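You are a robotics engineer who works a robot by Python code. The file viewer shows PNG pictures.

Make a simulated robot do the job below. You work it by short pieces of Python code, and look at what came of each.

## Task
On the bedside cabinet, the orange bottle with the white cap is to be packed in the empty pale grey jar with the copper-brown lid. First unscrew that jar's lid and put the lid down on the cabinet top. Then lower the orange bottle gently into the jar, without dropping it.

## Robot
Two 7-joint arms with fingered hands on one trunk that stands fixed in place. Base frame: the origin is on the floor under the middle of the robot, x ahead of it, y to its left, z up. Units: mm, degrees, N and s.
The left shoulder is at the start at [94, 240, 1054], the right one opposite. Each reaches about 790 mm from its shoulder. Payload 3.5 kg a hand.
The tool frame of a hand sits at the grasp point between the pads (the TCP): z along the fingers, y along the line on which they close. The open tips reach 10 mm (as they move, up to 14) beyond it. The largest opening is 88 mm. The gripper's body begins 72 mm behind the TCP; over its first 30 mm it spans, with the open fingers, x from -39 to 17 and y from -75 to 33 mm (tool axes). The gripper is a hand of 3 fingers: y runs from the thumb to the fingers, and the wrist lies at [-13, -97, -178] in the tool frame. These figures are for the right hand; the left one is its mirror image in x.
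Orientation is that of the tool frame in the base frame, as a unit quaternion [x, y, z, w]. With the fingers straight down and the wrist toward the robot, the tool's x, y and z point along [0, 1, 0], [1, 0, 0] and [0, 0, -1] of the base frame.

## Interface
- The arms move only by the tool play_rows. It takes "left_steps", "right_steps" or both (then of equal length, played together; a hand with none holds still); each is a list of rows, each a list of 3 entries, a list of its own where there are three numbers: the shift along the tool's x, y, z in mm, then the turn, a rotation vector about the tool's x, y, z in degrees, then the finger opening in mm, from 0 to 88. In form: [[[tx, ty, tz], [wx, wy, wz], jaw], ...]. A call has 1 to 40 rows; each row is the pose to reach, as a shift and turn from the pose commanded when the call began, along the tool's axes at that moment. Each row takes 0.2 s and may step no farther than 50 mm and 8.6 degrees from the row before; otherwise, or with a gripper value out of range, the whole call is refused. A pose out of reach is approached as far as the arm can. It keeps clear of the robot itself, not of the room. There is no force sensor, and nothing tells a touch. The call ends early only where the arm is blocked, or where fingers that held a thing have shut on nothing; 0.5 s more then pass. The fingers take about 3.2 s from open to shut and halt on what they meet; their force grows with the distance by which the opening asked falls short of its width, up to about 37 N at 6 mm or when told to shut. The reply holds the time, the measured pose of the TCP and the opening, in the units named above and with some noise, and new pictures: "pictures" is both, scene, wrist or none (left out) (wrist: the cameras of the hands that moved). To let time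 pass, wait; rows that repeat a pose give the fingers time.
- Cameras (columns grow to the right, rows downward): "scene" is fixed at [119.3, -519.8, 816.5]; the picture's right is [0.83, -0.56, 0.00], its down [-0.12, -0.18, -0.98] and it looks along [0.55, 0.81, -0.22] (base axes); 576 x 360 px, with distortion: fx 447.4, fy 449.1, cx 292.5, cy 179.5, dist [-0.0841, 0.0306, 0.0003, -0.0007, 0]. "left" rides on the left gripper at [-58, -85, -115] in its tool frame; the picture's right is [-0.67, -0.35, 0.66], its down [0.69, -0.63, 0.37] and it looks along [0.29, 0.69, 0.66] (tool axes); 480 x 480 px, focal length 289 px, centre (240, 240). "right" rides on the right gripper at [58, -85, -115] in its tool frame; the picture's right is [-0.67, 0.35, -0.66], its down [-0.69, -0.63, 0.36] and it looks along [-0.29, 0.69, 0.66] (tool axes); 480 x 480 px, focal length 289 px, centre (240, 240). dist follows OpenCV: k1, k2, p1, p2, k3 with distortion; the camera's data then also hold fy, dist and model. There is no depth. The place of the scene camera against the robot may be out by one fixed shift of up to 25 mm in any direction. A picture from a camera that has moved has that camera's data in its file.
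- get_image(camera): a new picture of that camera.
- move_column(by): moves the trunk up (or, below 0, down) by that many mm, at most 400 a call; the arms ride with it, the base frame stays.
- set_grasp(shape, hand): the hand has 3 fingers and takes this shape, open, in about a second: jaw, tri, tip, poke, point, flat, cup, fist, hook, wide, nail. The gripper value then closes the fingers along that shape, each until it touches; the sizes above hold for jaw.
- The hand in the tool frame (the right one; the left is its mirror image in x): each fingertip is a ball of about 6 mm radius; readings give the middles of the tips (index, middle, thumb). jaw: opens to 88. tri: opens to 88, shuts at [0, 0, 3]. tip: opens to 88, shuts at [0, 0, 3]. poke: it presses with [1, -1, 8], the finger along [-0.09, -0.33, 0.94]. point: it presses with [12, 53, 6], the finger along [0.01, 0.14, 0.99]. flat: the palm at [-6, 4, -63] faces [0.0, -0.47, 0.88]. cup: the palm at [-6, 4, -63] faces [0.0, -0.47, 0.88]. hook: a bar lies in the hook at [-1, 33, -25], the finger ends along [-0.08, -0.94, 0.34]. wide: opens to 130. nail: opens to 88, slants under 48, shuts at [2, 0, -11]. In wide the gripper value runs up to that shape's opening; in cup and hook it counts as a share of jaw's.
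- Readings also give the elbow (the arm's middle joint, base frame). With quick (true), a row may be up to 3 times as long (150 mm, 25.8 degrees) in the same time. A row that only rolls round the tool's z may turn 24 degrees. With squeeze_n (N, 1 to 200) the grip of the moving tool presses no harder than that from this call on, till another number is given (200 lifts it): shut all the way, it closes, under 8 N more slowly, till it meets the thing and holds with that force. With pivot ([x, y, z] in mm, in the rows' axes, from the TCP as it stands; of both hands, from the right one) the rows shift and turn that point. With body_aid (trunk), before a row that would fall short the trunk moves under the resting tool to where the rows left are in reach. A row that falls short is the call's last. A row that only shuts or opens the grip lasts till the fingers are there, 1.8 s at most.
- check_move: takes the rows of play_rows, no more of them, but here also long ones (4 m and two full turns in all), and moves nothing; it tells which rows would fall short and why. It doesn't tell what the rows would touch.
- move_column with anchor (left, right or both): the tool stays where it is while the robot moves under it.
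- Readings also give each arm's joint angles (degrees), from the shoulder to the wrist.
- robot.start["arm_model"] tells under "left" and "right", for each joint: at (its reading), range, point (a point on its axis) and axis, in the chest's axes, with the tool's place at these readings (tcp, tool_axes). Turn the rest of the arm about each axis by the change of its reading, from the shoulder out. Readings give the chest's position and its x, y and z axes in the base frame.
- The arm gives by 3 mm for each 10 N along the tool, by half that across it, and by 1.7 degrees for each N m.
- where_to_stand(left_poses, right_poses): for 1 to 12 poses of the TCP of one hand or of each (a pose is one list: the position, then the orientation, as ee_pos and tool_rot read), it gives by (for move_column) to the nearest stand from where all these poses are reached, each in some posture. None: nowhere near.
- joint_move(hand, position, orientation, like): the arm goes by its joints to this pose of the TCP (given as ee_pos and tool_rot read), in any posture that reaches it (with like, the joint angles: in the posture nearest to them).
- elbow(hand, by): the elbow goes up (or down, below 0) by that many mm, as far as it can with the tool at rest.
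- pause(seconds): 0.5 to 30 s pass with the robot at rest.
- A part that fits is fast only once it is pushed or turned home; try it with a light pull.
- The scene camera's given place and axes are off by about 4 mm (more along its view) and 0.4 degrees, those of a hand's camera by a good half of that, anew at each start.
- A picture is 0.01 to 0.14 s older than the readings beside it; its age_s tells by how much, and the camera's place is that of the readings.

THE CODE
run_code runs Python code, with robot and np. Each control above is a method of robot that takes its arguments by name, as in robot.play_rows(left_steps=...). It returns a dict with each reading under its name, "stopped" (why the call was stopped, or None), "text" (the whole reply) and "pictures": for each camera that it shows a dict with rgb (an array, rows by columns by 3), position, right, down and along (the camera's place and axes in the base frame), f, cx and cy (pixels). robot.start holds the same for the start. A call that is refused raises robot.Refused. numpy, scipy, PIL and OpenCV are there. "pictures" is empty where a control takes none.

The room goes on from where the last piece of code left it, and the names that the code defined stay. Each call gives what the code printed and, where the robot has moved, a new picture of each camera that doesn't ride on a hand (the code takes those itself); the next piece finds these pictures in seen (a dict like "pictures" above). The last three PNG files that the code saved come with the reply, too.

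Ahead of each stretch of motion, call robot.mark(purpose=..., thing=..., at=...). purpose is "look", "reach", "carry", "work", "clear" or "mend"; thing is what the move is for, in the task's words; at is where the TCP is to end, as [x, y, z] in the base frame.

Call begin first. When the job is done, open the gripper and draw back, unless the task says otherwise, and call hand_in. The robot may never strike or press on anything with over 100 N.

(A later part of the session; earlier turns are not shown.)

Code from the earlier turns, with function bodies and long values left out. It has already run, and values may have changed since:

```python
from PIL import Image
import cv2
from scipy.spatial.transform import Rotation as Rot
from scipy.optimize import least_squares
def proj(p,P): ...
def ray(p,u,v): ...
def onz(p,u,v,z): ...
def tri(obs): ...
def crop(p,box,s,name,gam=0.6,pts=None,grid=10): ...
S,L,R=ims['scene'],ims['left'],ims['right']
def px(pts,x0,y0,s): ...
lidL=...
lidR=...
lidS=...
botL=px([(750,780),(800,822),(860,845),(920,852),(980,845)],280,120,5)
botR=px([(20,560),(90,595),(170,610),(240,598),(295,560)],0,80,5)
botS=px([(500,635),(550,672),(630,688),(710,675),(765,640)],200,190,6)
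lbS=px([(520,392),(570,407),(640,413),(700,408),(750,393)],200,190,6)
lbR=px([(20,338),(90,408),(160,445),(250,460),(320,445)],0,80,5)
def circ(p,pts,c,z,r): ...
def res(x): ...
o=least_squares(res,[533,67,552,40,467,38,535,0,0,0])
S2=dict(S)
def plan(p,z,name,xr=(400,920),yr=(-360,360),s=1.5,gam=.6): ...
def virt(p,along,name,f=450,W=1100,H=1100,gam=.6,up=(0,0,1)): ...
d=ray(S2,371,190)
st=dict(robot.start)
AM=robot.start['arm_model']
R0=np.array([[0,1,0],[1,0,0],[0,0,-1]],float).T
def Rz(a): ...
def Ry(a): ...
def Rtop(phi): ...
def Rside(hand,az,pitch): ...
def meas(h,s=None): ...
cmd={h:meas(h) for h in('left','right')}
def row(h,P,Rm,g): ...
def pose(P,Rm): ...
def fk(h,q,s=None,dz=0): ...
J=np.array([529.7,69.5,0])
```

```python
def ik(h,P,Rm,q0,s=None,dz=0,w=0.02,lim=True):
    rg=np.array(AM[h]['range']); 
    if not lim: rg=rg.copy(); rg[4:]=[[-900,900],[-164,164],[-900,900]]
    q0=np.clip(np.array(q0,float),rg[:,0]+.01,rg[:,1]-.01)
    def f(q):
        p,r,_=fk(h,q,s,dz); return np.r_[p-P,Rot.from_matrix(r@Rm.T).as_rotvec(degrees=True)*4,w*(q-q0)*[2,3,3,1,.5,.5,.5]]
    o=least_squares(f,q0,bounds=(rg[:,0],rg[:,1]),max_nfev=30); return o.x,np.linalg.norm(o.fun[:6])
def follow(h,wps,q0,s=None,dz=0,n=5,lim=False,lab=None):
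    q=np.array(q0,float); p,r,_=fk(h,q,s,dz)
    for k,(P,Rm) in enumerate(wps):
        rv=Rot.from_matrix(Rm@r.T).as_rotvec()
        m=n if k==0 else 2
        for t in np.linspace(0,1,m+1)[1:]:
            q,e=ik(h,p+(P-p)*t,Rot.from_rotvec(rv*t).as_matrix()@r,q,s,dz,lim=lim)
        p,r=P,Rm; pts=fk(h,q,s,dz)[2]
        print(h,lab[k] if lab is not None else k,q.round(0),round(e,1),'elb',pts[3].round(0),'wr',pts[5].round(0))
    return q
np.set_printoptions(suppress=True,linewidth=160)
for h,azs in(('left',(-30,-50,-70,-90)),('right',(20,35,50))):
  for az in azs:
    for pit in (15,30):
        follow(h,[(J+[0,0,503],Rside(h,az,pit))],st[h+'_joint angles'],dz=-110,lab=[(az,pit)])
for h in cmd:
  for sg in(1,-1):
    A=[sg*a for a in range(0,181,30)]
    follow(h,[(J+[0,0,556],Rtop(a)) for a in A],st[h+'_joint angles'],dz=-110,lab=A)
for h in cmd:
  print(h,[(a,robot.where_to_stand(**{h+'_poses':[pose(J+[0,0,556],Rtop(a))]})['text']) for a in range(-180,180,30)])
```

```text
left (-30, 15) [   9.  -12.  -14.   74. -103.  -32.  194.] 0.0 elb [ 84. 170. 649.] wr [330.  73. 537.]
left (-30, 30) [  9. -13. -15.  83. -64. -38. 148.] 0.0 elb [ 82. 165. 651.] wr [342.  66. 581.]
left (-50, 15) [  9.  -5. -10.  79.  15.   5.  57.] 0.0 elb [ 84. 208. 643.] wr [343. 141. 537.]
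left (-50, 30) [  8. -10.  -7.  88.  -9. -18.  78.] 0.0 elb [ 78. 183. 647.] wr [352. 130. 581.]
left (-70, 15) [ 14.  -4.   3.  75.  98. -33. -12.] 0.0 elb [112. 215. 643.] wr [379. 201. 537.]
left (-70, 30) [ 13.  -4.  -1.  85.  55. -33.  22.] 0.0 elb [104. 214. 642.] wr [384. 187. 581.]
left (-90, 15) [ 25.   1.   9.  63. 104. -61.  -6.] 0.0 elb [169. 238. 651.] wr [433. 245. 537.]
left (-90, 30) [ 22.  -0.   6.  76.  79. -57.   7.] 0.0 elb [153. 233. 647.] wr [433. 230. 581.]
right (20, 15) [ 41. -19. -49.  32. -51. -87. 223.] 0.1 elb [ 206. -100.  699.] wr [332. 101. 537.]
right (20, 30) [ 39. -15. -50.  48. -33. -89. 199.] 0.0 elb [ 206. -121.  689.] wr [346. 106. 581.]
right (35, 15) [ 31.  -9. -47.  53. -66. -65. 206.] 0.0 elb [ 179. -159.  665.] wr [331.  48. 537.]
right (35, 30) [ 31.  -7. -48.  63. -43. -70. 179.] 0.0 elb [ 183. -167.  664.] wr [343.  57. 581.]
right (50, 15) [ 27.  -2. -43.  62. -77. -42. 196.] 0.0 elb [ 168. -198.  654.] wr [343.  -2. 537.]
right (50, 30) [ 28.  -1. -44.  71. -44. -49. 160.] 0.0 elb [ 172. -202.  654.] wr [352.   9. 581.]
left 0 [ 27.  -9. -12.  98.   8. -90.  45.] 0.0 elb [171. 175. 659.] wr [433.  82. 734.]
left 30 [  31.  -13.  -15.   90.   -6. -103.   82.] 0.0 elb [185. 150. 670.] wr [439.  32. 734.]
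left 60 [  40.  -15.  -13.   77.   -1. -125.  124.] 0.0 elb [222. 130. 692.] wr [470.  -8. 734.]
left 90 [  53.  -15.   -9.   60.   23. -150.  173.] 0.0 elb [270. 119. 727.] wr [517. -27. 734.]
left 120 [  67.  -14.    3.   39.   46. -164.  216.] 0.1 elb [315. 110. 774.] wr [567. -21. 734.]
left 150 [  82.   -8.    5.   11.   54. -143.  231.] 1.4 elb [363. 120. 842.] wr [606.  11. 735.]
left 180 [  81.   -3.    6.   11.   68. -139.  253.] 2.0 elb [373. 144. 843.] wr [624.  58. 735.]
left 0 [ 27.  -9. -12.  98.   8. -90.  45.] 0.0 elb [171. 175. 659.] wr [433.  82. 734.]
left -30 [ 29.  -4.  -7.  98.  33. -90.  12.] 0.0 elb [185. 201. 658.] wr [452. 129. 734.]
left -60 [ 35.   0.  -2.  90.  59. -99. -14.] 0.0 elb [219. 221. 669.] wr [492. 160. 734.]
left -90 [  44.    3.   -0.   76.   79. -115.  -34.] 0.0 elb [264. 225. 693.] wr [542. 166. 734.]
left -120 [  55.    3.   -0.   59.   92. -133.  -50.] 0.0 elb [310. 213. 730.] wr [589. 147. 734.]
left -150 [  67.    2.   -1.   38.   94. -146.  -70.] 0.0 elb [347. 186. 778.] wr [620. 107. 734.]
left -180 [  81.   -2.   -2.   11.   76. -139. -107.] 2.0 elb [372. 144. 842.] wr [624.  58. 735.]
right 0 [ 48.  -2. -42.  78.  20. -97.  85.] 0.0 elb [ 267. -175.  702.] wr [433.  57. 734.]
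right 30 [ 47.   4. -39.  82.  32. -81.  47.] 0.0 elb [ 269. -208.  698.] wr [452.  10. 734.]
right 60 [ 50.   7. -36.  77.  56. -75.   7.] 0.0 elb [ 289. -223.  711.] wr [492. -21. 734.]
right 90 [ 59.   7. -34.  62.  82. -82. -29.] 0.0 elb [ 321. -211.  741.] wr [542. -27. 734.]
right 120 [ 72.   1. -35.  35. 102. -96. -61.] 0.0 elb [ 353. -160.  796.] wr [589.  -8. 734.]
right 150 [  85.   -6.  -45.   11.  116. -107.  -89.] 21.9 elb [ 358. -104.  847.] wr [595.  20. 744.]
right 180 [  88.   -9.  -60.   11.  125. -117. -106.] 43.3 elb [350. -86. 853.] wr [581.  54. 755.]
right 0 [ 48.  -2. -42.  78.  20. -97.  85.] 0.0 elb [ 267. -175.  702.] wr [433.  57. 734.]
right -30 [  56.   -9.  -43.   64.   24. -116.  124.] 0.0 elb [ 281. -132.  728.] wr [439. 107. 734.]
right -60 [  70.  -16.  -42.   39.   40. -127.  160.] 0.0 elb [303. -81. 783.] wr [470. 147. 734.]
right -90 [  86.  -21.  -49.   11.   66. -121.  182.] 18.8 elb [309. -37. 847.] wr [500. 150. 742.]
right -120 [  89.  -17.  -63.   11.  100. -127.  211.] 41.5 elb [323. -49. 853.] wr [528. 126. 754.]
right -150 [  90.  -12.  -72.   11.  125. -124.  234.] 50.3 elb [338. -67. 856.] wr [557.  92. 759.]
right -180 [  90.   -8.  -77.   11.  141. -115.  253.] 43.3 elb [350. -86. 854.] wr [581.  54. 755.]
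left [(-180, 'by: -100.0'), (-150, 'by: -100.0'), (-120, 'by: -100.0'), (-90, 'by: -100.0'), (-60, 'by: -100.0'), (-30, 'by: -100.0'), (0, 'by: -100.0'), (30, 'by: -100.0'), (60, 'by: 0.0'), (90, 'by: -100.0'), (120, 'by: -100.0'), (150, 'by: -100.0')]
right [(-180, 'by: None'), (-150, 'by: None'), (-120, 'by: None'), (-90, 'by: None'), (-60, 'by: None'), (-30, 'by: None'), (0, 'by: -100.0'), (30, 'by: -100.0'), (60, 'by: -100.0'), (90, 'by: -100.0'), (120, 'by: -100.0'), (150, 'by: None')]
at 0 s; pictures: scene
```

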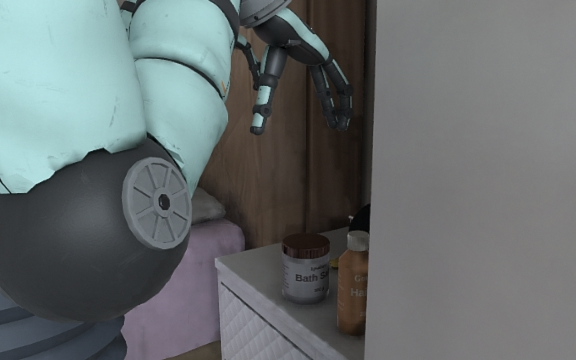

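```python
def upd(r,show=True):
    global st
    st={**st,**{k:v for k,v in r.items() if k not in('pictures','text')}}
    if show: print(r['text'])
    return r
robot.mark(purpose='reach',thing='pale grey jar',at=[382,-131,646])
upd(robot.move_column(by=-130))
cmd={h:meas(h) for h in('left','right')}
def grab(c): return robot.get_image(camera=c)['pictures'][c]
L1,R1=grab('left'),grab('right')
crop(L1,(0,0,480,480),2,'a.png',grid=20);crop(R1,(0,0,480,480),2,'b.png',grid=20)
```

```text
clock: 3.5
left_ee_pos: [470.8, 193.2, 636.5]
left_tool_rot: [0.707, 0.705, -0.035, -0.034]
left_grip_width: 87.7
left_shape: jaw
left_fingertips: [[-4.4, 49.0, 1.9], [8.1, 50.2, 2.5], [0.2, -50.8, 2.0]]
left_joint angles: [37.2, -6.5, 5.5, 144.6, 62.5, -164.5, 69.0]
left_elbow: [221.2, 185.3, 594.7]
right_ee_pos: [373.2, -129.5, 546.5]
right_tool_rot: [0.702, 0.702, -0.085, -0.084]
right_grip_width: 87.9
right_shape: jaw
right_fingertips: [[4.9, 48.4, 2.0], [-9.2, 49.8, 2.4], [0.1, -49.5, 1.1]]
right_joint angles: [17.1, 11.1, -26.4, 144.4, 43.6, -140.4, 82.1]
right_elbow: [121.1, -277.2, 587.6]
trunk travel left (down, up): [-16.0, 438.0]
chest position: [118.1, 0.6, 903.4]
chest axes: [[0.8749, 0.0001, -0.4843], [0.0, 1.0, 0.0001], [0.4843, -0.0001, 0.8749]]
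the right hand was carried 11.0 mm aside
at 3 s; pictures: scene, a.png, b.png
```

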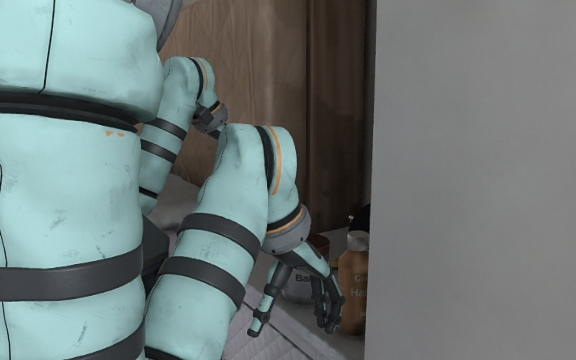

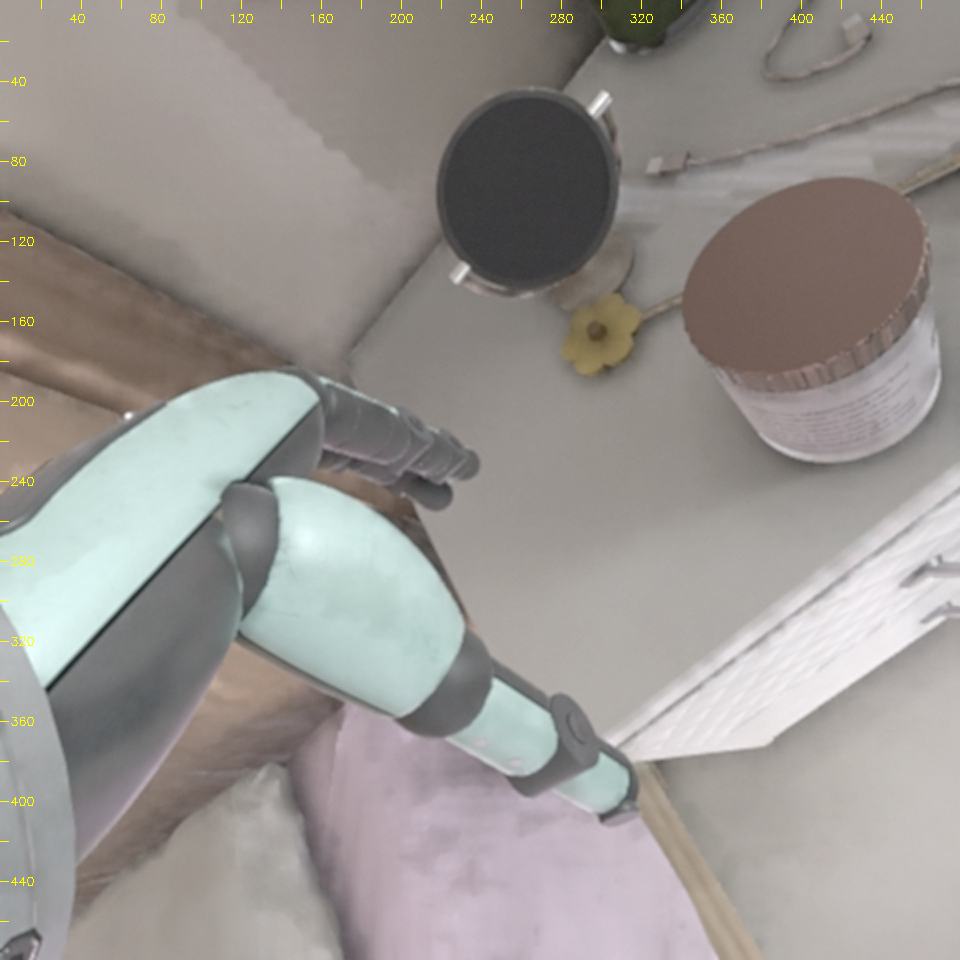

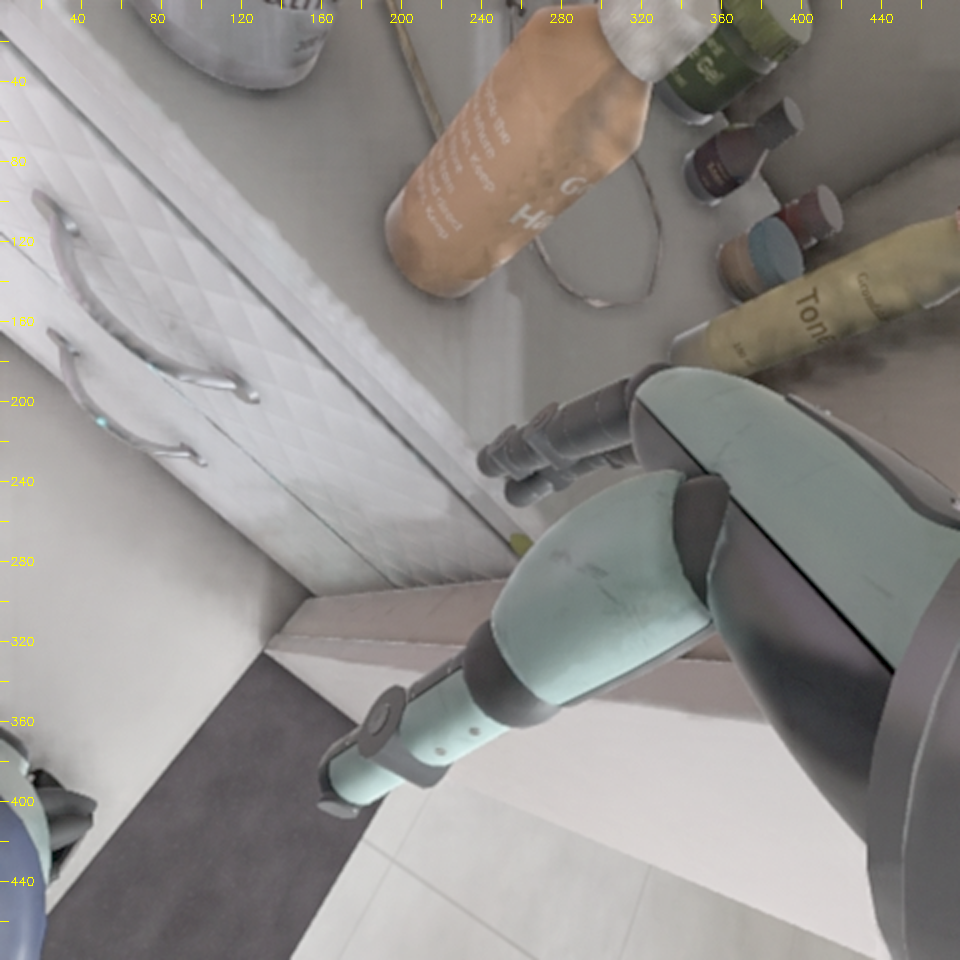

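```python
def ring(c,z,r,n=60):
    a=np.linspace(0,2*np.pi,n,endpoint=False); return np.stack([c[0]+r*np.cos(a),c[1]+r*np.sin(a),np.full(n,z)],1)
B=np.array([528.5,-58.2,0])
crop(L1,(320,70,480,250),6,'a.png',pts=np.r_[ring(J,562.6,38.6),ring(J,545.7,38.6),ring(J,466,38.6)])
crop(R1,(50,0,370,170),4,'b.png',pts=np.r_[ring(J,466,38.6),ring(B,466,25),ring(B,572,25),ring(B,589,15),ring(B,611.5,15)])
print('flower',tri([(L,361.5,228.5),(R,67.5,108.5),(L1,298,165)]))
print('corner FL',tri([(L,352,402),(S2,214.5,258)]))
for az in (25,35,45,55):
  for pit in (15,25):
    Rm=Rside('right',az,pit);P=J+[0,0,497]
    print(az,pit,robot.check_move(right_steps=[row('right',P-Rm[:,2]*75,Rm,88),row('right',P,Rm,88)])['text'].split('\n')[0])
    follow('right',[(P,Rm)],st['right_joint angles'])
for sg in(1,-1):
    h='left'
    rows=[row(h,J+[0,0,600],Rtop(0),88)]+[row(h,J+[0,0,556],Rtop(sg*a),88) for a in range(0,301,20)]
    print(h,sg,robot.check_move(**{h+'_steps':rows})['text'].split('\n')[0])
    A=[sg*a for a in range(0,241,30)]
    follow(h,[(J+[0,0,556],Rtop(a)) for a in A],st[h+'_joint angles'],lab=A)
```

```text
flower (array([659.13093088, 125.74182305, 476.63430778]), [array([0.6, 1.2]), array([0.7, 0.5]), array([-1.2, -0.9])])
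corner FL (array([467.00929745, 306.387929  , 463.77107928]), [array([0., 0.]), array([-0., -0.])])
25 15 right hand would fall short: row 1, 2 (row 1: the arm would meet the robot's body; short by 96.0 mm and 51.0 degrees; another posture of the arm reaches the last pose; with body_aid the robot looks for a place from which the rows are in reach)
right 0 [ 32. -10. -46.  73. -64. -81. 197.] 0.0 elb [ 178. -152.  594.] wr [330.  83. 531.]
25 25 right hand would fall short: row 1, 2 (row 1: the arm would meet the robot's body; short by 90.0 mm and 44.0 degrees; another posture of the arm reaches the last pose; with body_aid the robot looks for a place from which the rows are in reach)
right 0 [ 33. -10. -46.  78. -51. -85. 183.] 0.0 elb [ 182. -152.  594.] wr [338.  87. 561.]
35 15 right hand would fall short: row 1, 2 (row 1: the arm would meet the robot's body; short by 63.0 mm and 32.0 degrees; another posture of the arm reaches the last pose; with body_aid the robot looks for a place from which the rows are in reach)
right 0 [ 28.  -6. -44.  80. -69. -64. 187.] 0.0 elb [ 161. -177.  588.] wr [331.  48. 531.]
35 25 right hand would fall short: row 1, 2 (row 1: the arm would meet the robot's body; short by 17.0 mm and 8.0 degrees; another posture of the arm reaches the last pose; with body_aid the robot looks for a place from which the rows are in reach)
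right 0 [ 29.  -6. -44.  86. -54. -70. 171.] 0.0 elb [ 167. -176.  588.] wr [338.  53. 561.]
45 15 right hand would fall short: row 1, 2 (row 1: the arm would meet the robot's body; short by 54.0 mm and 27.0 degrees; another posture of the arm reaches the last pose; with body_aid the robot looks for a place from which the rows are in reach)
right 0 [ 25.  -2. -40.  86. -71. -48. 177.] 0.0 elb [ 151. -198.  584.] wr [337.  14. 531.]
45 25 right hand would fall short: row 1 (row 1: the arm would meet the robot's body; short by 18.0 mm and 8.0 degrees; another posture of the arm reaches the last pose; with body_aid the robot looks for a place from which the rows are in reach)
right 0 [ 26.  -2. -41.  91. -53. -55. 158.] 0.0 elb [ 156. -196.  584.] wr [343.  20. 561.]
55 15 right hand would fall short: row 1 (row 1: the arm would meet the robot's body; short by 33.0 mm and 16.0 degrees; another posture of the arm reaches the last pose; with body_aid the robot looks for a place from which the rows are in reach)
right 0 [ 24.   0. -36.  89. -70. -31. 165.] 0.0 elb [ 146. -214.  582.] wr [350. -18. 531.]
55 25 right hand would fall short: row 1 (row 1: the arm would meet the robot's body; short by 18.0 mm and 8.0 degrees; another posture of the arm reaches the last pose; with body_aid the robot looks for a place from which the rows are in reach)
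right 0 [ 25.   0. -38.  94. -46. -41. 142.] 0.0 elb [ 151. -213.  582.] wr [355. -11. 561.]
left 1 left hand would fall short: row 6, 7, 8, 9, 10, 11 (row 6: the arm would meet the robot's body; short by 1.0 mm and 14.0 degrees; another posture of the arm reaches the last pose; with body_aid the robot looks for a place from which the rows are in reach)
left 0 [  33.  -12.  -14.  119.   10. -107.   47.] 0.0 elb [192. 155. 595.] wr [433.  82. 734.]
left 30 [  36.  -16.  -18.  112.   -6. -118.   81.] 0.0 elb [203. 131. 604.] wr [439.  32. 734.]
left 60 [  44.  -19.  -16.  100.   -2. -141.  123.] 0.0 elb [234. 109. 620.] wr [470.  -8. 734.]
left 90 [  53.  -23.   -6.   89.   12. -164.  166.] 12.8 elb [261.  85. 641.] wr [513. -22. 727.]
left 120 [  64.  -23.   12.   72.   17. -164.  195.] 61.1 elb [304.  79. 666.] wr [577.  -5. 700.]
left 150 [ 102.  -23.   83.   40.  -12. -164.  228.] 47.9 elb [392.  53. 783.] wr [665.   1. 709.]
left 180 [ 133.  -23.  147.   71.  -78. -111.  202.] 0.0 elb [390.  15. 891.] wr [627.  57. 734.]
left 210 [ 133.  -20.  147.   79.  -62. -112.  218.] 0.0 elb [398.  23. 896.] wr [620. 107. 734.]
left 240 [ 135.  -21.  147.   91.  -46. -109.  231.] 0.0 elb [394.  19. 901.] wr [589. 147. 734.]
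left -1 left hand would fall short: row 12, 13, 14, 15, 16, 17 (row 12: the arm would meet the robot's body; short by 0.0 mm and 97.0 degrees; another posture of the arm reaches the last pose; with body_aid the robot looks for a place from which the rows are in reach)
left 0 [  33.  -12.  -14.  119.   10. -107.   47.] 0.0 elb [192. 155. 595.] wr [433.  82. 734.]
left -30 [  35.   -7.   -6.  120.   36. -110.   20.] 0.0 elb [208. 180. 591.] wr [452. 129. 734.]
left -60 [  41.   -3.    1.  114.   65. -122.    1.] 0.0 elb [244. 200. 595.] wr [492. 160. 734.]
left -90 [  49.    1.    4.  103.   92. -141.   -8.] 0.0 elb [287. 209. 609.] wr [542. 166. 734.]
left -120 [  58.    7.   -1.   90.  123. -164.   -8.] 0.0 elb [333. 226. 631.] wr [589. 147. 734.]
left -150 [  68.   18.  -21.   79.  142. -164.  -24.] 0.0 elb [385. 260. 673.] wr [620. 107. 734.]
left -180 [  80.   24.  -43.   71.  154. -164.  -46.] 0.0 elb [425. 262. 722.] wr [627.  57. 734.]
left -210 [  90.   25.  -62.   71.  158. -164.  -69.] 0.0 elb [449. 248. 762.] wr [607.  10. 734.]
left -240 [  95.   26.  -74.   78.  153. -164.  -91.] 0.0 elb [459. 241. 783.] wr [567. -21. 734.]
at 3 s; pictures: scene, a.png, b.png
```

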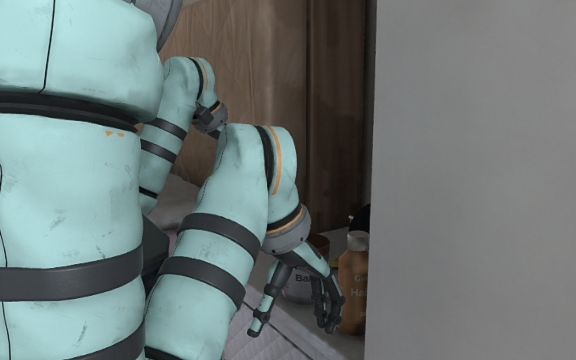

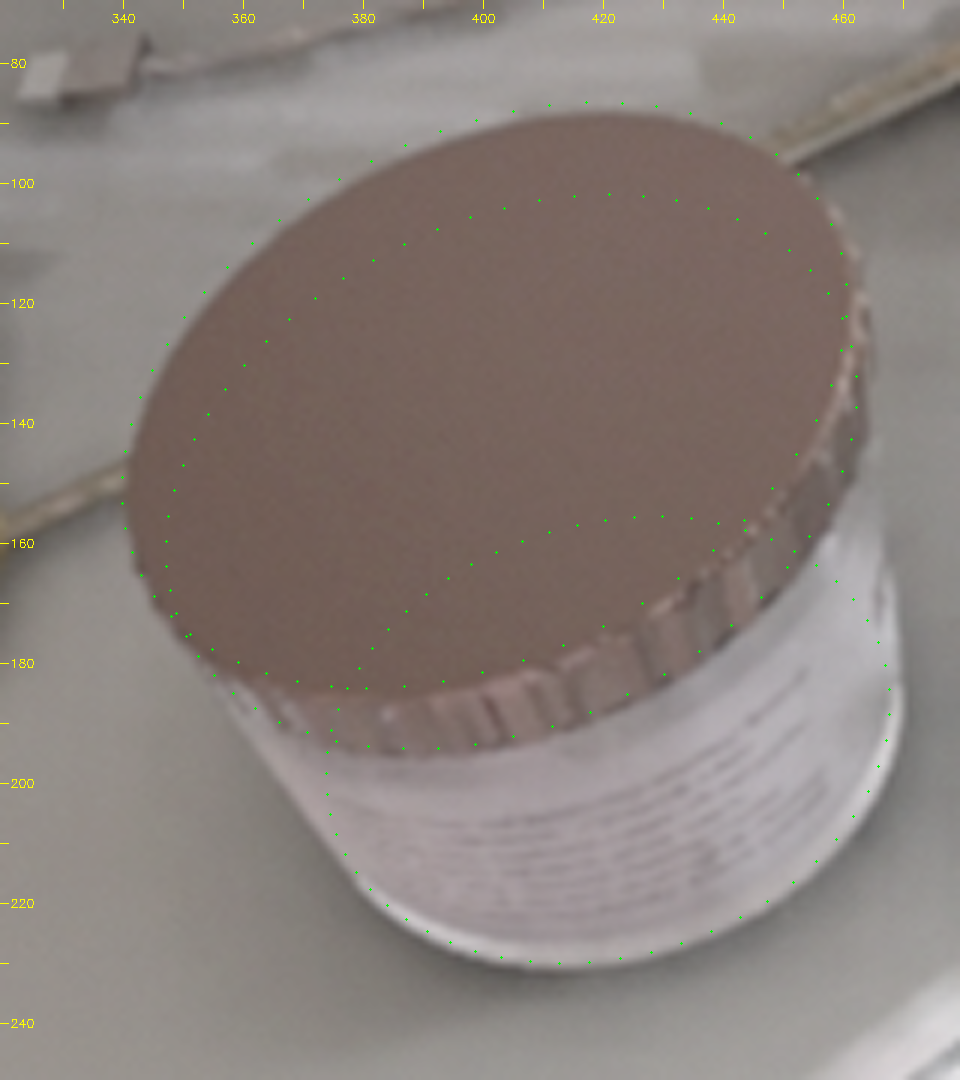

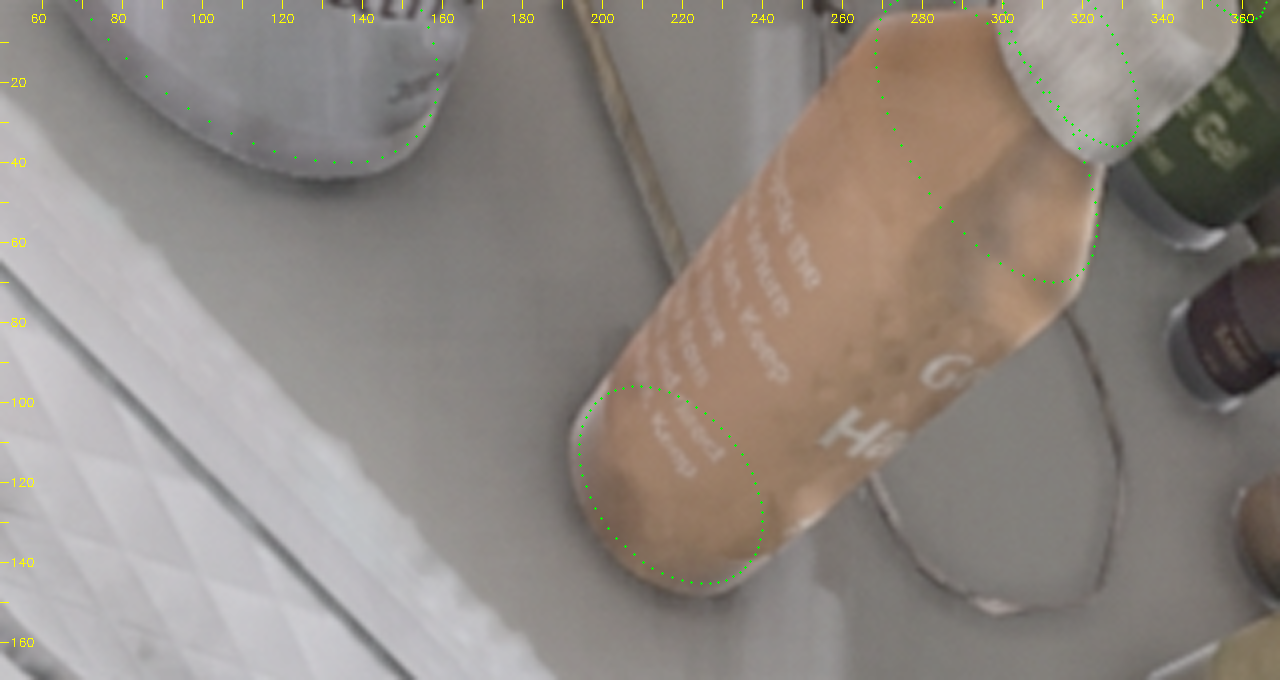

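```python
lidL1=px([(129,490),(145,410),(190,325),(260,248),(350,182),(450,135),(540,115),(620,112),(700,121),(780,158),(835,225),(850,290),(838,390),(795,470),(720,555),(640,618),(550,662),(450,689),(350,695),(250,677),(180,630),(140,560)],320,70,6)
lbL1=px([(310,738),(400,757),(500,749),(600,717),(700,662),(790,580),(850,490),(872,390)],320,70,6)
botL1=px([(370,895),(450,950),(560,970),(680,951),(790,893),(870,810),(903,720)],320,70,6)
botR1=px([(90,45),(160,115),(240,162),(320,180),(390,170),(425,135)],50,0,4)
bbR1=px([(571,440),(582,500),(620,560),(680,595),(730,588)],50,0,4)
bbR=px([(424,790),(438,840),(480,873),(530,883),(575,870)],0,80,5)
bbS=px([(832,835),(870,865),(930,876),(985,868)],200,190,6)
cbR1=px([(997,30),(1010,80),(1050,132),(1090,160),(1120,162)],50,0,4)
cbR=px([(633,605),(648,645),(680,667),(715,670)],0,80,5)
cbS=px([(895,355),(950,367),(1000,361)],200,190,6)
ctR=px([(670,562),(685,532),(715,523),(755,537),(783,575),(783,610),(745,636),(700,620),(675,588)],0,80,5)
ctS=px([(885,265),(910,248),(950,243),(1000,251),(950,281),(910,277)],200,190,6)
def adj(p,e):
    q=dict(p);M=np.stack([p['right'],p['down'],p['along']],1)
    q['position']=p['position']+M@e[:3];M=M@Rot.from_rotvec(e[3:6],degrees=True).as_matrix()
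    q['right'],q['down'],q['along']=M.T;return q
def cpx(p,pts,c,z,r):
    uv=proj(p,ring(c,z,r,720));out=[]
    for q in pts:
        i=np.argmin(((uv-q)**2).sum(1));t=uv[(i+1)%720]-uv[i-1];t/=np.linalg.norm(t);d=q-uv[i];out.append(t[0]*d[1]-t[1]*d[0])
    return out
def res(x):
    c=x[:2];zl,rl,zb,rb,zlb=x[2:7];b=x[7:9];rB,rc,zc0,zc1=x[9:13]
    eS,eL,eR=x[13:19],x[19:25],x[25:31];X=x[31:].reshape(-1,3)
    s=adj(S,eS);l=adj(L,eL);l1=adj(L1,eL);r=adj(R,eR);r1=adj(R1,eR)
    e=[]
    for p,q in((l,lidL),(r,lidR),(s,lidS),(l1,lidL1)):e+=cpx(p,q,c,zl,rl)
    for p,q in((r,lbR),(s,lbS),(l1,lbL1)):e+=cpx(p,q,c,zlb,rl+.5)
    for p,q in((l,botL),(r,botR),(s,botS),(l1,botL1),(r1,botR1)):e+=cpx(p,q,c,zb,rb)
    for p,q in((r,bbR),(s,bbS),(r1,bbR1)):e+=cpx(p,q,b,zb,rB)
    for p,q in((r,cbR),(s,cbS),(r1,cbR1)):e+=cpx(p,q,b,zc0,rc)
    for p,q in((r,ctR),(s,ctS)):e+=cpx(p,q,b,zc1,rc)
    for P,ob in zip(X,[[(l,361.7,228.8),(r,67.3,108.5),(l1,297.7,164.7)],[(l,352,402),(s,214.3,257.5)],[(l,308.5,209.8),(r,83,47),(s,348,215.7),(l1,226,140)],[(l,370.3,149.5),(r,147.3,114.5),(l1,303,47.5)]]):
        for p,u,v in ob:e+=list(proj(p,P)[0]-[u,v])
    return np.r_[np.array(e)/.7,eS/[15,15,15,.4,.4,.4],eL/[2,2,2,.25,.25,.25],eR/[2,2,2,.25,.25,.25]]
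x0=np.r_[529.7,69.5,562.6,38.6,466,38.6,545.7,528.5,-58.2,25,15,589,611.5,np.zeros(18),659,125,477,467,306,464,706,163,551,706,35,552]
o=least_squares(res,x0,diff_step=None);x=o.x;sd=np.sqrt(np.diag(np.linalg.inv(o.jac.T@o.jac)))
print(x[:13].round(1),sd[:13].round(1),x[13:31].reshape(3,6).round(2),x[31:].round(0),np.std(o.fun))
eS,eL,eR=x[13:19],x[19:25],x[25:31]
for h,p,e,n in(('left',L1,eL,'a.png'),('right',R1,eR,'b.png')):
    P,Rm=meas(h);T=P+np.array(st[h+'_fingertips'])@Rm.T;q=adj(p,e)
    pts=np.concatenate([[t+6*(np.cos(a)*q['right']+np.sin(a)*q['down']) for a in np.linspace(0,6.28,30)] for t in T])
    crop(q,(140,190,340,430),4,n,pts=pts)
```

```text
[533.3  70.3 556.   39.4 458.6  40.3 539.5 532.3 -61.   26.4  15.1 586.  606.8] [1.9 1.6 1.7 0.2 1.9 0.3 1.8 1.9 1.6 0.5 0.3 1.6 1.7] [[-6.34 -5.74  0.11 -0.13 -0.12 -0.01]
 [-1.04  0.18  2.25 -0.26 -0.01 -0.05]
 [ 1.51  1.61 -2.   -0.12  0.13 -0.02]] [665. 128. 468. 468. 311. 457. 714. 167. 542. 715.  35. 542.] 0.5609724086606682
at 3 s; pictures: a.png, b.png
```

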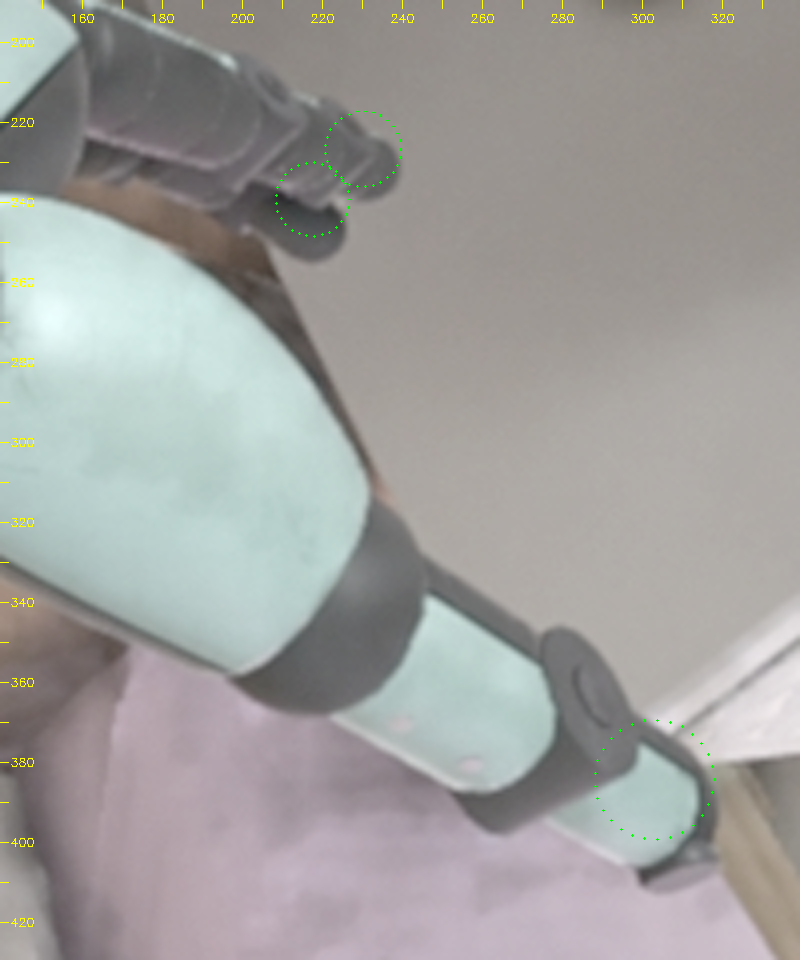

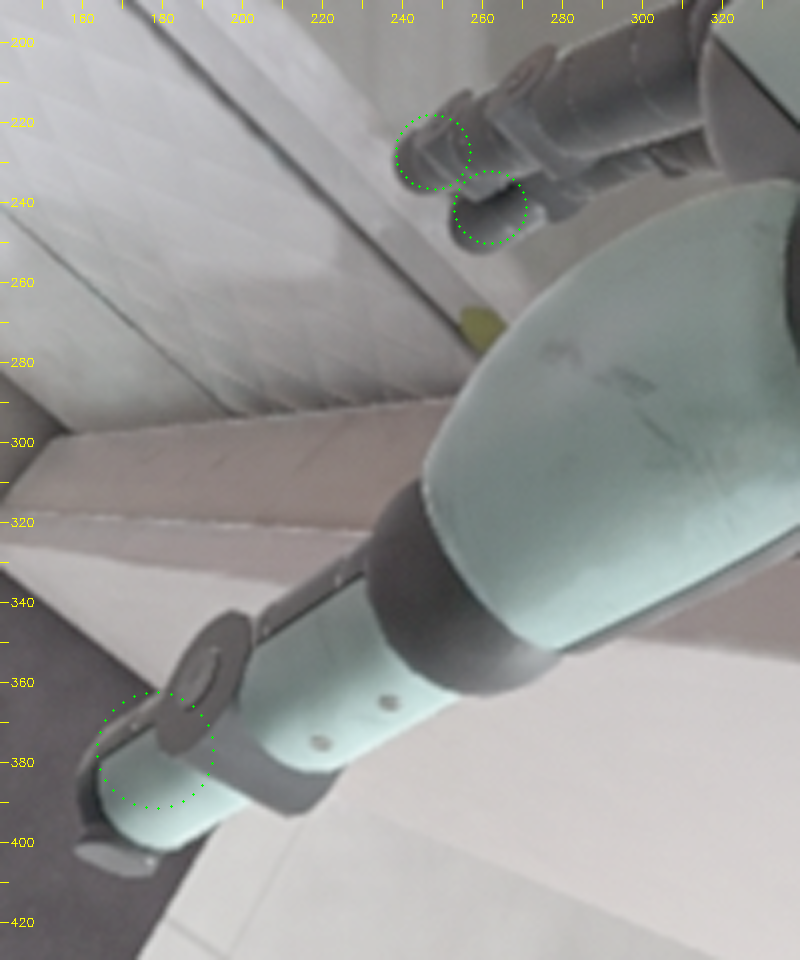

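```python
from scipy.interpolate import PchipInterpolator
J=np.array([533.3,70.3,0]);B=np.array([532.3,-61,0]);ZT=459
def spline(h,wps,n,g0=None,ease=True,ts=None):
    p0,r0=cmd[h]; g0=st[h+'_grip_width'] if g0 is None else g0
    Ps=[p0]+[np.array(w[0],float) for w in wps];Rs=[r0]+[w[1] for w in wps];G=[g0]+[w[2] for w in wps]
    rv=[Rot.from_matrix(r0.T@r).as_rotvec() for r in Rs]
    if ts is None:
        d=[max(np.linalg.norm(Ps[i+1]-Ps[i])/20,np.degrees(Rot.from_matrix(Rs[i].T@Rs[i+1]).magnitude())/6,.2) for i in range(len(wps))]
    else: d=ts
    t=np.r_[0,np.cumsum(d)];t/=t[-1]
    f=PchipInterpolator(t,np.c_[np.array(Ps),np.array(rv),G])
    u=np.linspace(0,1,n+1)[1:]
    if ease: u=.5*u+.5*(3*u**2-2*u**3)
    return [(v[:3],r0@Rot.from_rotvec(v[3:6]).as_matrix(),v[6]) for v in f(u)]
def rows(h,path,gmax=200): return [row(h,P,Rm,min(g,gmax)) for P,Rm,g in path]
def handpts(h,P,Rm,g):
    o=g/2+6;out=[]
    ch=[[(5,o,2,7),(8,o+5,-32,9),(11,33,-66,12),(5,-10,-95,14)],[(-9,o,2,7),(-11,o+5,-32,9),(-13,33,-66,12),(-22,-10,-95,17)],[(0,-o,2,7),(0,-o+3,-20,9),(0,-o+10,-50,12),(-3,-28,-85,16)],[(-13,-40,-115,36),(-13,-97,-178,45)],[(58,-85,-115,22),(20,-85,-140,20)]]
    for c in ch:
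        c=np.array(c,float)
        for i in range(len(c)-1): out+=list(np.linspace(c[i],c[i+1],5))
    out=np.array(out)
    if h=='left': out[:,0]*=-1
    return P+out[:,:3]@Rm.T,out[:,3]
def dcyl(X,r,c,R_,top):
    a=np.linalg.norm(X[:,:2]-c[:2],axis=1)-R_;b=X[:,2]-top
    return (np.where((a>0)&(b>0),np.hypot(a,b),np.maximum(a,b))-r).min()
def clear(h,path):
    o=[]
    for P,Rm,g in path:
        X,r=handpts(h,P,Rm,g)
        o.append([dcyl(X,r,J,40.3,557),dcyl(X,r,B,26.5,608),(np.maximum(X[:,2]-ZT,467-X[:,0])-r).min()])
    return np.array(o)
def holdpath(az,pit,z0=490,n=20):
    Rm=Rside('right',az,pit);zh=Rz(az)@[1,0,0];P=J+zh*4+[0,0,z0]
    return spline('right',[([450,15,540],Rside('right',az,pit+14),104),(P-zh*32+[0,0,10],Rm,104),(P,Rm,104)],n,ts=[12,5,3])
for az in (35,40,45,50):
  for pit in (18,22,26):
    pa=holdpath(az,pit)
    print(az,pit,clear('right',pa).min(0).round(0),robot.check_move(right_steps=rows('right',pa,88))['text'].split('\n')[0][:170])
```

```text
Traceback (most recent call last):
  File "code10", line 40, in <module>
    pa=holdpath(az,pit)
  File "code10", line 37, in holdpath
    return spline('right',[([450,15,540],Rside('right',az,pit+14),104),(P-zh*32+[0,0,10],Rm,104),(P,Rm,104)],n,ts=[12,5,3])
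  File "code10", line 11, in spline
    t=np.r_[0,np.cumsum(d)];t/=t[-1]
                            ^^^^^^^^
numpy._core._exceptions._UFuncOutputCastingError: Cannot cast ufunc 'divide' output from dtype('float64') to dtype('int64') with casting rule 'same_kind'
at 3 s; pictures: none, as the robot has not moved
```

```python
def holdpath(az,pit,z0=490,n=22):
    Rm=Rside('right',az,pit);zh=Rz(az)@[1,0,0];P=J+zh*4+[0,0,z0]
    return spline('right',[([455,15,540],Rside('right',az,pit+14),104),(P-zh*30+[0,0,10],Rside('right',az,pit+2),104),(P,Rm,104)],n,ts=[12.,5,3])
for az in (35,40,45,50):
  for pit in (18,22,26):
    pa=holdpath(az,pit)
    print(az,pit,clear('right',pa).min(0).round(0),robot.check_move(right_steps=rows('right',pa,88))['text'].split('\n')[0][:170])
```

```text
35 18 [ 8.  9. 15.] right hand would fall short: row 2, 3, 4, 5, 6, 7, 8, 9, 14, 15, 16, 17, 18, 19, 20, 21, 22 (row 2: the arm would meet the robot's body; short by 12.0 mm and 8.0 degrees;
35 22 [ 7. 10. 15.] right hand would fall short: row 2, 3, 4, 5, 6, 15, 16, 17, 18, 19, 20, 21, 22 (row 2: the arm would meet the robot's body; short by 10.0 mm and 7.0 degrees; another post
35 26 [ 7. 10. 15.] right hand would fall short: row 6, 17, 18, 19, 20, 21, 22 (row 6: the arm would meet the robot's body; short by 5.0 mm and 3.0 degrees; another posture of the arm reache
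40 18 [ 8.  5. 15.] right hand would fall short: row 2, 3, 4, 5, 6, 7, 8, 16, 17, 18, 19, 20, 21, 22 (row 2: the arm would meet the robot's body; short by 12.0 mm and 8.0 degrees; another po
40 22 [ 7.  5. 15.] right hand would fall short: row 2, 3, 4, 5, 6, 7, 18, 19, 20, 21, 22 (row 2: the arm would meet the robot's body; short by 10.0 mm and 6.0 degrees; another posture of th
40 26 [ 7.  5. 15.] right hand would fall short: row 7 (row 7: the arm would meet the robot's body; short by 14.0 mm and 7.0 degrees; another posture of the arm reaches the last pose; with b
45 18 [ 8.  1. 15.] right hand would fall short: row 2, 3, 4, 5, 6, 7, 8, 19, 20, 21, 22 (row 2: the arm would meet the robot's body; short by 12.0 mm and 7.0 degrees; another posture of the
45 22 [ 7.  1. 15.] right hand would fall short: row 2, 3, 4, 5, 6, 7 (row 2: the arm would meet the robot's body; short by 10.0 mm and 6.0 degrees; another posture of the arm reaches the la
45 26 [ 7.  1. 15.] every row is in reach
50 18 [ 8. -1. 15.] right hand would fall short: row 2, 3, 4, 5, 6, 7, 8 (row 2: the arm would meet the robot's body; short by 12.0 mm and 7.0 degrees; another posture of the arm reaches the
50 22 [ 7. -1. 15.] right hand would fall short: row 2, 3, 4, 5, 6 (row 2: the arm would meet the robot's body; short by 11.0 mm and 6.0 degrees; another posture of the arm reaches the last 
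50 26 [ 7. -1. 15.] every row is in reach
at 3 s; pictures: scene
```

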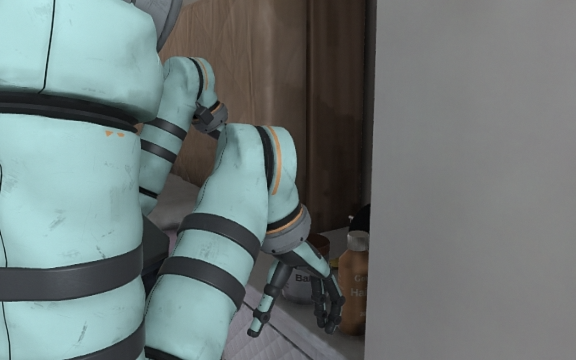

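```python
def holdpath(az,pit,w1,dp,w2,z0=490,n=22,g=104):
    Rm=Rside('right',az,pit);zh=Rz(az)@[1,0,0];P=J+zh*4+[0,0,z0]
    return spline('right',[(w1,Rside('right',az,pit+dp),g),(P+w2,Rside('right',az,pit+4),g),(P,Rm,g)],n,ts=[12.,5,3])
for w1 in([450,35,560],[460,40,575]):
  for dp in(20,26):
    for w2 in([-26,-14,18],[-22,-10,25]):
      pa=holdpath(45,22,w1,dp,w2)
      print(w1,dp,w2,clear('right',pa).min(0).round(0),robot.check_move(right_steps=rows('right',pa,88))['text'].split('\n')[0][:170])
pa=holdpath(45,22,[460,40,575],20,[-22,-10,25],n=12)
rr=rows('right',pa,88)
for sg in(1,-1):
    A=[sg*a for a in range(0,(100 if sg>0 else 260),10)]
    lr=[row('left',*cmd['left'],88)]*len(rr)+[row('left',J+[0,0,600],Rtop(0),88)]+[row('left',J+[0,0,550],Rtop(a),88) for a in A]
    print(sg,len(rr)+2,robot.check_move(left_steps=lr,right_steps=rr+[rr[-1]]*(len(lr)-len(rr)))['text'])
```

```text
[450, 35, 560] 20 [-26, -14, 18] [ 6. 14. 15.] every row is in reach
[450, 35, 560] 20 [-22, -10, 25] [ 4. 16. 15.] every row is in reach
[450, 35, 560] 26 [-26, -14, 18] [ 6. 14. 15.] every row is in reach
[450, 35, 560] 26 [-22, -10, 25] [ 4. 16. 15.] every row is in reach
[460, 40, 575] 20 [-26, -14, 18] [ 6. 14. 15.] every row is in reach
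[460, 40, 575] 20 [-22, -10, 25] [ 4. 16. 15.] every row is in reach
[460, 40, 575] 26 [-26, -14, 18] [ 6. 14. 15.] every row is in reach
[460, 40, 575] 26 [-22, -10, 25] [ 4. 16. 15.] every row is in reach
1 14 left hand would fall short: row 22, 23 (row 22: the arm would meet the robot's body; short by 0.0 mm and 11.0 degrees; another posture of the arm reaches the last pose; with body_aid the robot looks for a place from which the rows are in reach)
left fingertips at the last pose, as now bent (base frame): [[537.0, 120.0, 548.0], [523.0, 121.0, 547.0], [532.0, 21.0, 549.0]]
right fingertips at the last pose, as now bent (base frame): [[571.0, 40.0, 493.0], [569.0, 36.0, 480.0], [499.0, 108.0, 490.0]]
-1 14 left hand would fall short: row 33, 34, 35, 36, 37, 38, 39 (row 33: the arm would meet the robot's body; short by 1.0 mm and 104.0 degrees; another posture of the arm reaches the last pose; with body_aid the robot looks for a place from which the rows are in reach)
left fingertips at the last pose, as now bent (base frame): [[520.0, 119.0, 548.0], [506.0, 115.0, 547.0], [549.0, 24.0, 549.0]]
right fingertips at the last pose, as now bent (base frame): [[571.0, 40.0, 493.0], [569.0, 36.0, 480.0], [499.0, 108.0, 490.0]]
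at 3 s; pictures: scene
```

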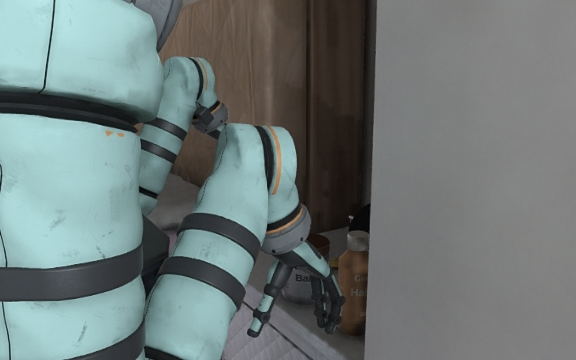

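```python
Sa=adj(S,eS);P,Rm=meas('right',robot.start)
s=5;ys=np.arange(-110,90,1/s);zs=np.arange(-140,50,1/s);Y,Z=np.meshgrid(ys,zs)
Q=P+np.stack([0*Y.ravel(),Y.ravel(),Z.ravel()],1)@Rm.T
uv=proj(Sa,Q).astype(np.float32).reshape(Y.shape+(2,))
a=cv2.remap((255*(S['rgb']/255.)**.55).astype(np.uint8),uv[...,0],uv[...,1],cv2.INTER_CUBIC)
for t in robot.start['right_fingertips']: cv2.circle(a,(int((t[1]+110)*s),int((t[2]+140)*s)),6*s,(0,255,0),1)
cv2.circle(a,(110*s,136*s),40*s,(255,255,0),1)
Image.fromarray(a).save('a.png')
```

```text
at 3 s; pictures: a.png
```

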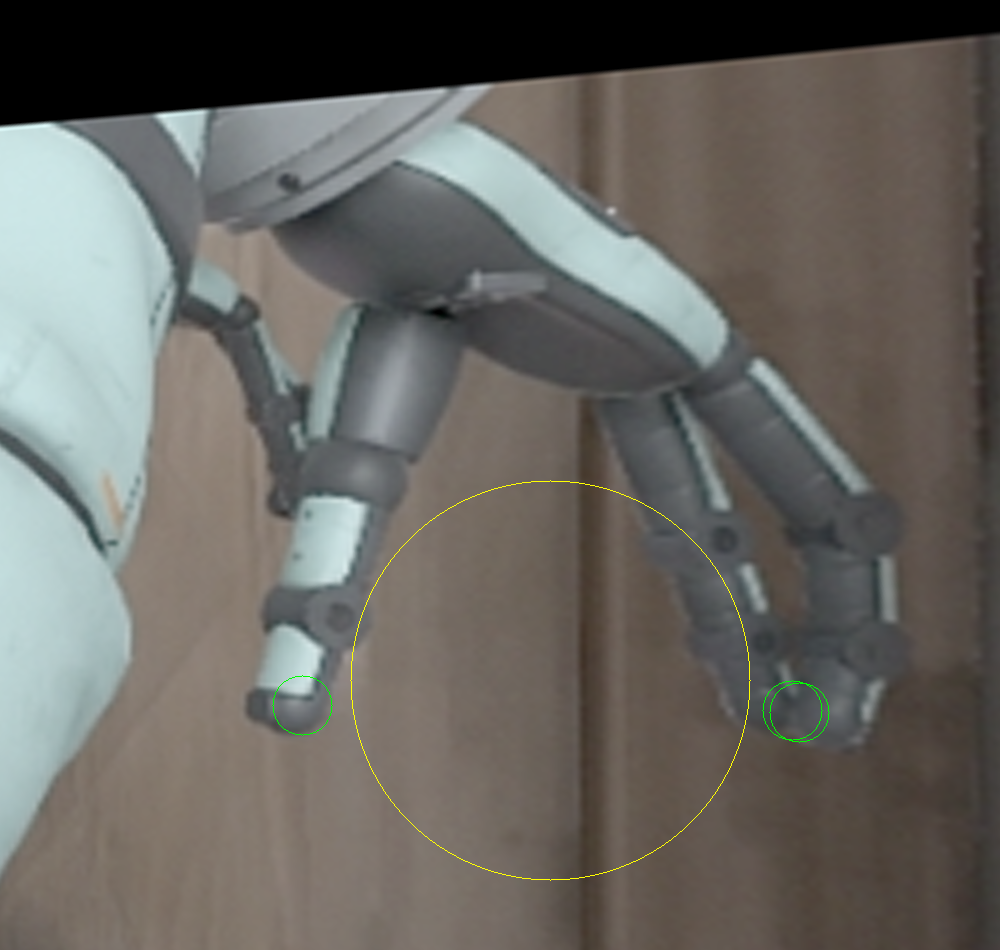

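```python
AZ,PIT=45,22
Rh=Rside('right',AZ,PIT);zh=Rz(AZ)@[1,0,0];Ph=J+zh*5+[0,0,489]
N=28
paR=spline('right',[([452,37,562],Rside('right',AZ,PIT+22),110),(Ph+[-28,-16,16],Rside('right',AZ,PIT+4),106),(Ph,Rh,104)],N,g0=130,ts=[12.,5,4])
paL=spline('left',[(J+[0,0,590],Rtop(-140),102)],N,g0=130)
def hh(pl,pr):
    o=[]
    for a,b in zip(pl,pr):
        X,r=handpts('left',*a);Y,s=handpts('right',*b)
        o.append((np.linalg.norm(X[:,None]-Y[None],axis=2)-r[:,None]-s[None]).min())
    return np.array(o).round(0)
def steps(h,pa):
    q=[cmd[h]]+list(pa);return max(np.linalg.norm(q[i+1][0]-q[i][0]) for i in range(len(pa))),max(np.degrees(Rot.from_matrix(q[i][1].T@q[i+1][1]).magnitude()) for i in range(len(pa)))
print(clear('right',paR).T.round(0),clear('left',paL).min(0),hh(paL,paR),steps('left',paL),steps('right',paR))
print(robot.check_move(left_steps=rows('left',paL,88),right_steps=rows('right',paR,88))['text'])
tp=[(J+[0,0,550],Rtop(a),80) for a in range(-140,71,20)]
print(hh(tp,[paR[-1]]*len(tp)),clear('left',tp).T.round(0))
print(robot.check_move(left_steps=rows('left',paL+tp,88),right_steps=rows('right',paR+[paR[-1]]*len(tp),88))['text'])
q=follow('right',[p[:2] for p in paR[::3]],st['right_joint angles'],lim=True)
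```

```text
[[154. 149. 144. 139. 132. 123. 114. 104.  95.  85.  75.  66.  56.  47.  39.  31.  23.  16.  12.   9.   8.   8.   8.   8.   9.  10.   8.   7.]
 [ 60.  56.  52.  49.  45.  42.  39.  36.  34.  32.  31.  29.  28.  27.  26.  24.  21.  16.  13.  12.  13.  16.  19.  21.  23.  25.  27.  28.]
 [ 65.  68.  72.  75.  78.  81.  84.  86.  87.  88.  89.  89.  89.  89.  88.  87.  80.  67.  53.  41.  32.  27.  23.  20.  17.  15.  14.  14.]] [ 28.21207179  57.88744393 122.        ] [184. 176. 167. 157. 148. 139. 131. 123. 117. 112. 108. 106. 101.  84.  70.  58.  54.  50.  47.  47.  48.  46.  45.  45.  44.  44.  43.  42.] (np.float64(6.489315263011213), np.float64(6.238610796179482)) (np.float64(17.996226943320092), np.float64(5.124230117334686))
every row is in reach
left fingertips at the last pose, as now bent (base frame): [[491.0, 43.0, 588.0], [500.0, 32.0, 587.0], [570.0, 103.0, 589.0]]
right fingertips at the last pose, as now bent (base frame): [[572.0, 41.0, 492.0], [569.0, 37.0, 479.0], [500.0, 109.0, 489.0]]
[10.  9. 10. 13. 20. 30. 27. 23. 21. 14. 10.] [[-3. -3. -3. -3. -3. -3. -3. -3. -3. -3. -3.]
 [60. 47. 44. 44. 50. 63. 75. 80. 53. 37. 35.]
 [82. 82. 82. 82. 82. 82. 82. 82. 82. 82. 82.]]
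every row is in reach
left fingertips at the last pose, as now bent (base frame): [[561.0, 111.0, 548.0], [549.0, 119.0, 547.0], [507.0, 28.0, 549.0]]
right fingertips at the last pose, as now bent (base frame): [[572.0, 41.0, 492.0], [569.0, 37.0, 479.0], [500.0, 109.0, 489.0]]
right 0 [  14.    4.  -26.  143.   33. -134.   74.] 0.0 elb [ 102. -244.  587.] wr [ 317. -135.  742.]
right 1 [  13.    2.  -33.  142.   19. -125.   82.] 0.0 elb [  93. -231.  588.] wr [ 303. -107.  740.]
right 2 [  12.   -0.  -40.  138.    3. -115.   93.] 0.0 elb [  86. -217.  591.] wr [290. -71. 731.]
right 3 [  13.   -2.  -46.  132.  -11. -105.  107.] 0.0 elb [  86. -203.  592.] wr [282. -34. 717.]
right 4 [ 14.  -4. -48. 124. -22. -95. 120.] 0.0 elb [  92. -193.  592.] wr [282.  -5. 697.]
right 5 [ 16.  -4. -48. 118. -31. -83. 130.] 0.0 elb [ 100. -192.  591.] wr [288.  10. 672.]
right 6 [ 18.  -2. -44. 106. -43. -64. 143.] 0.0 elb [ 115. -204.  586.] wr [307.   8. 610.]
right 7 [ 22.  -1. -42.  95. -53. -55. 156.] 0.0 elb [ 138. -205.  584.] wr [327.  11. 566.]
right 8 [ 26.  -2. -41.  89. -57. -53. 163.] 0.0 elb [ 155. -199.  584.] wr [340.  17. 549.]
right 9 [ 28.  -2. -41.  86. -58. -53. 166.] 0.0 elb [ 165. -195.  584.] wr [348.  22. 544.]
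at 3 s; pictures: scene
```

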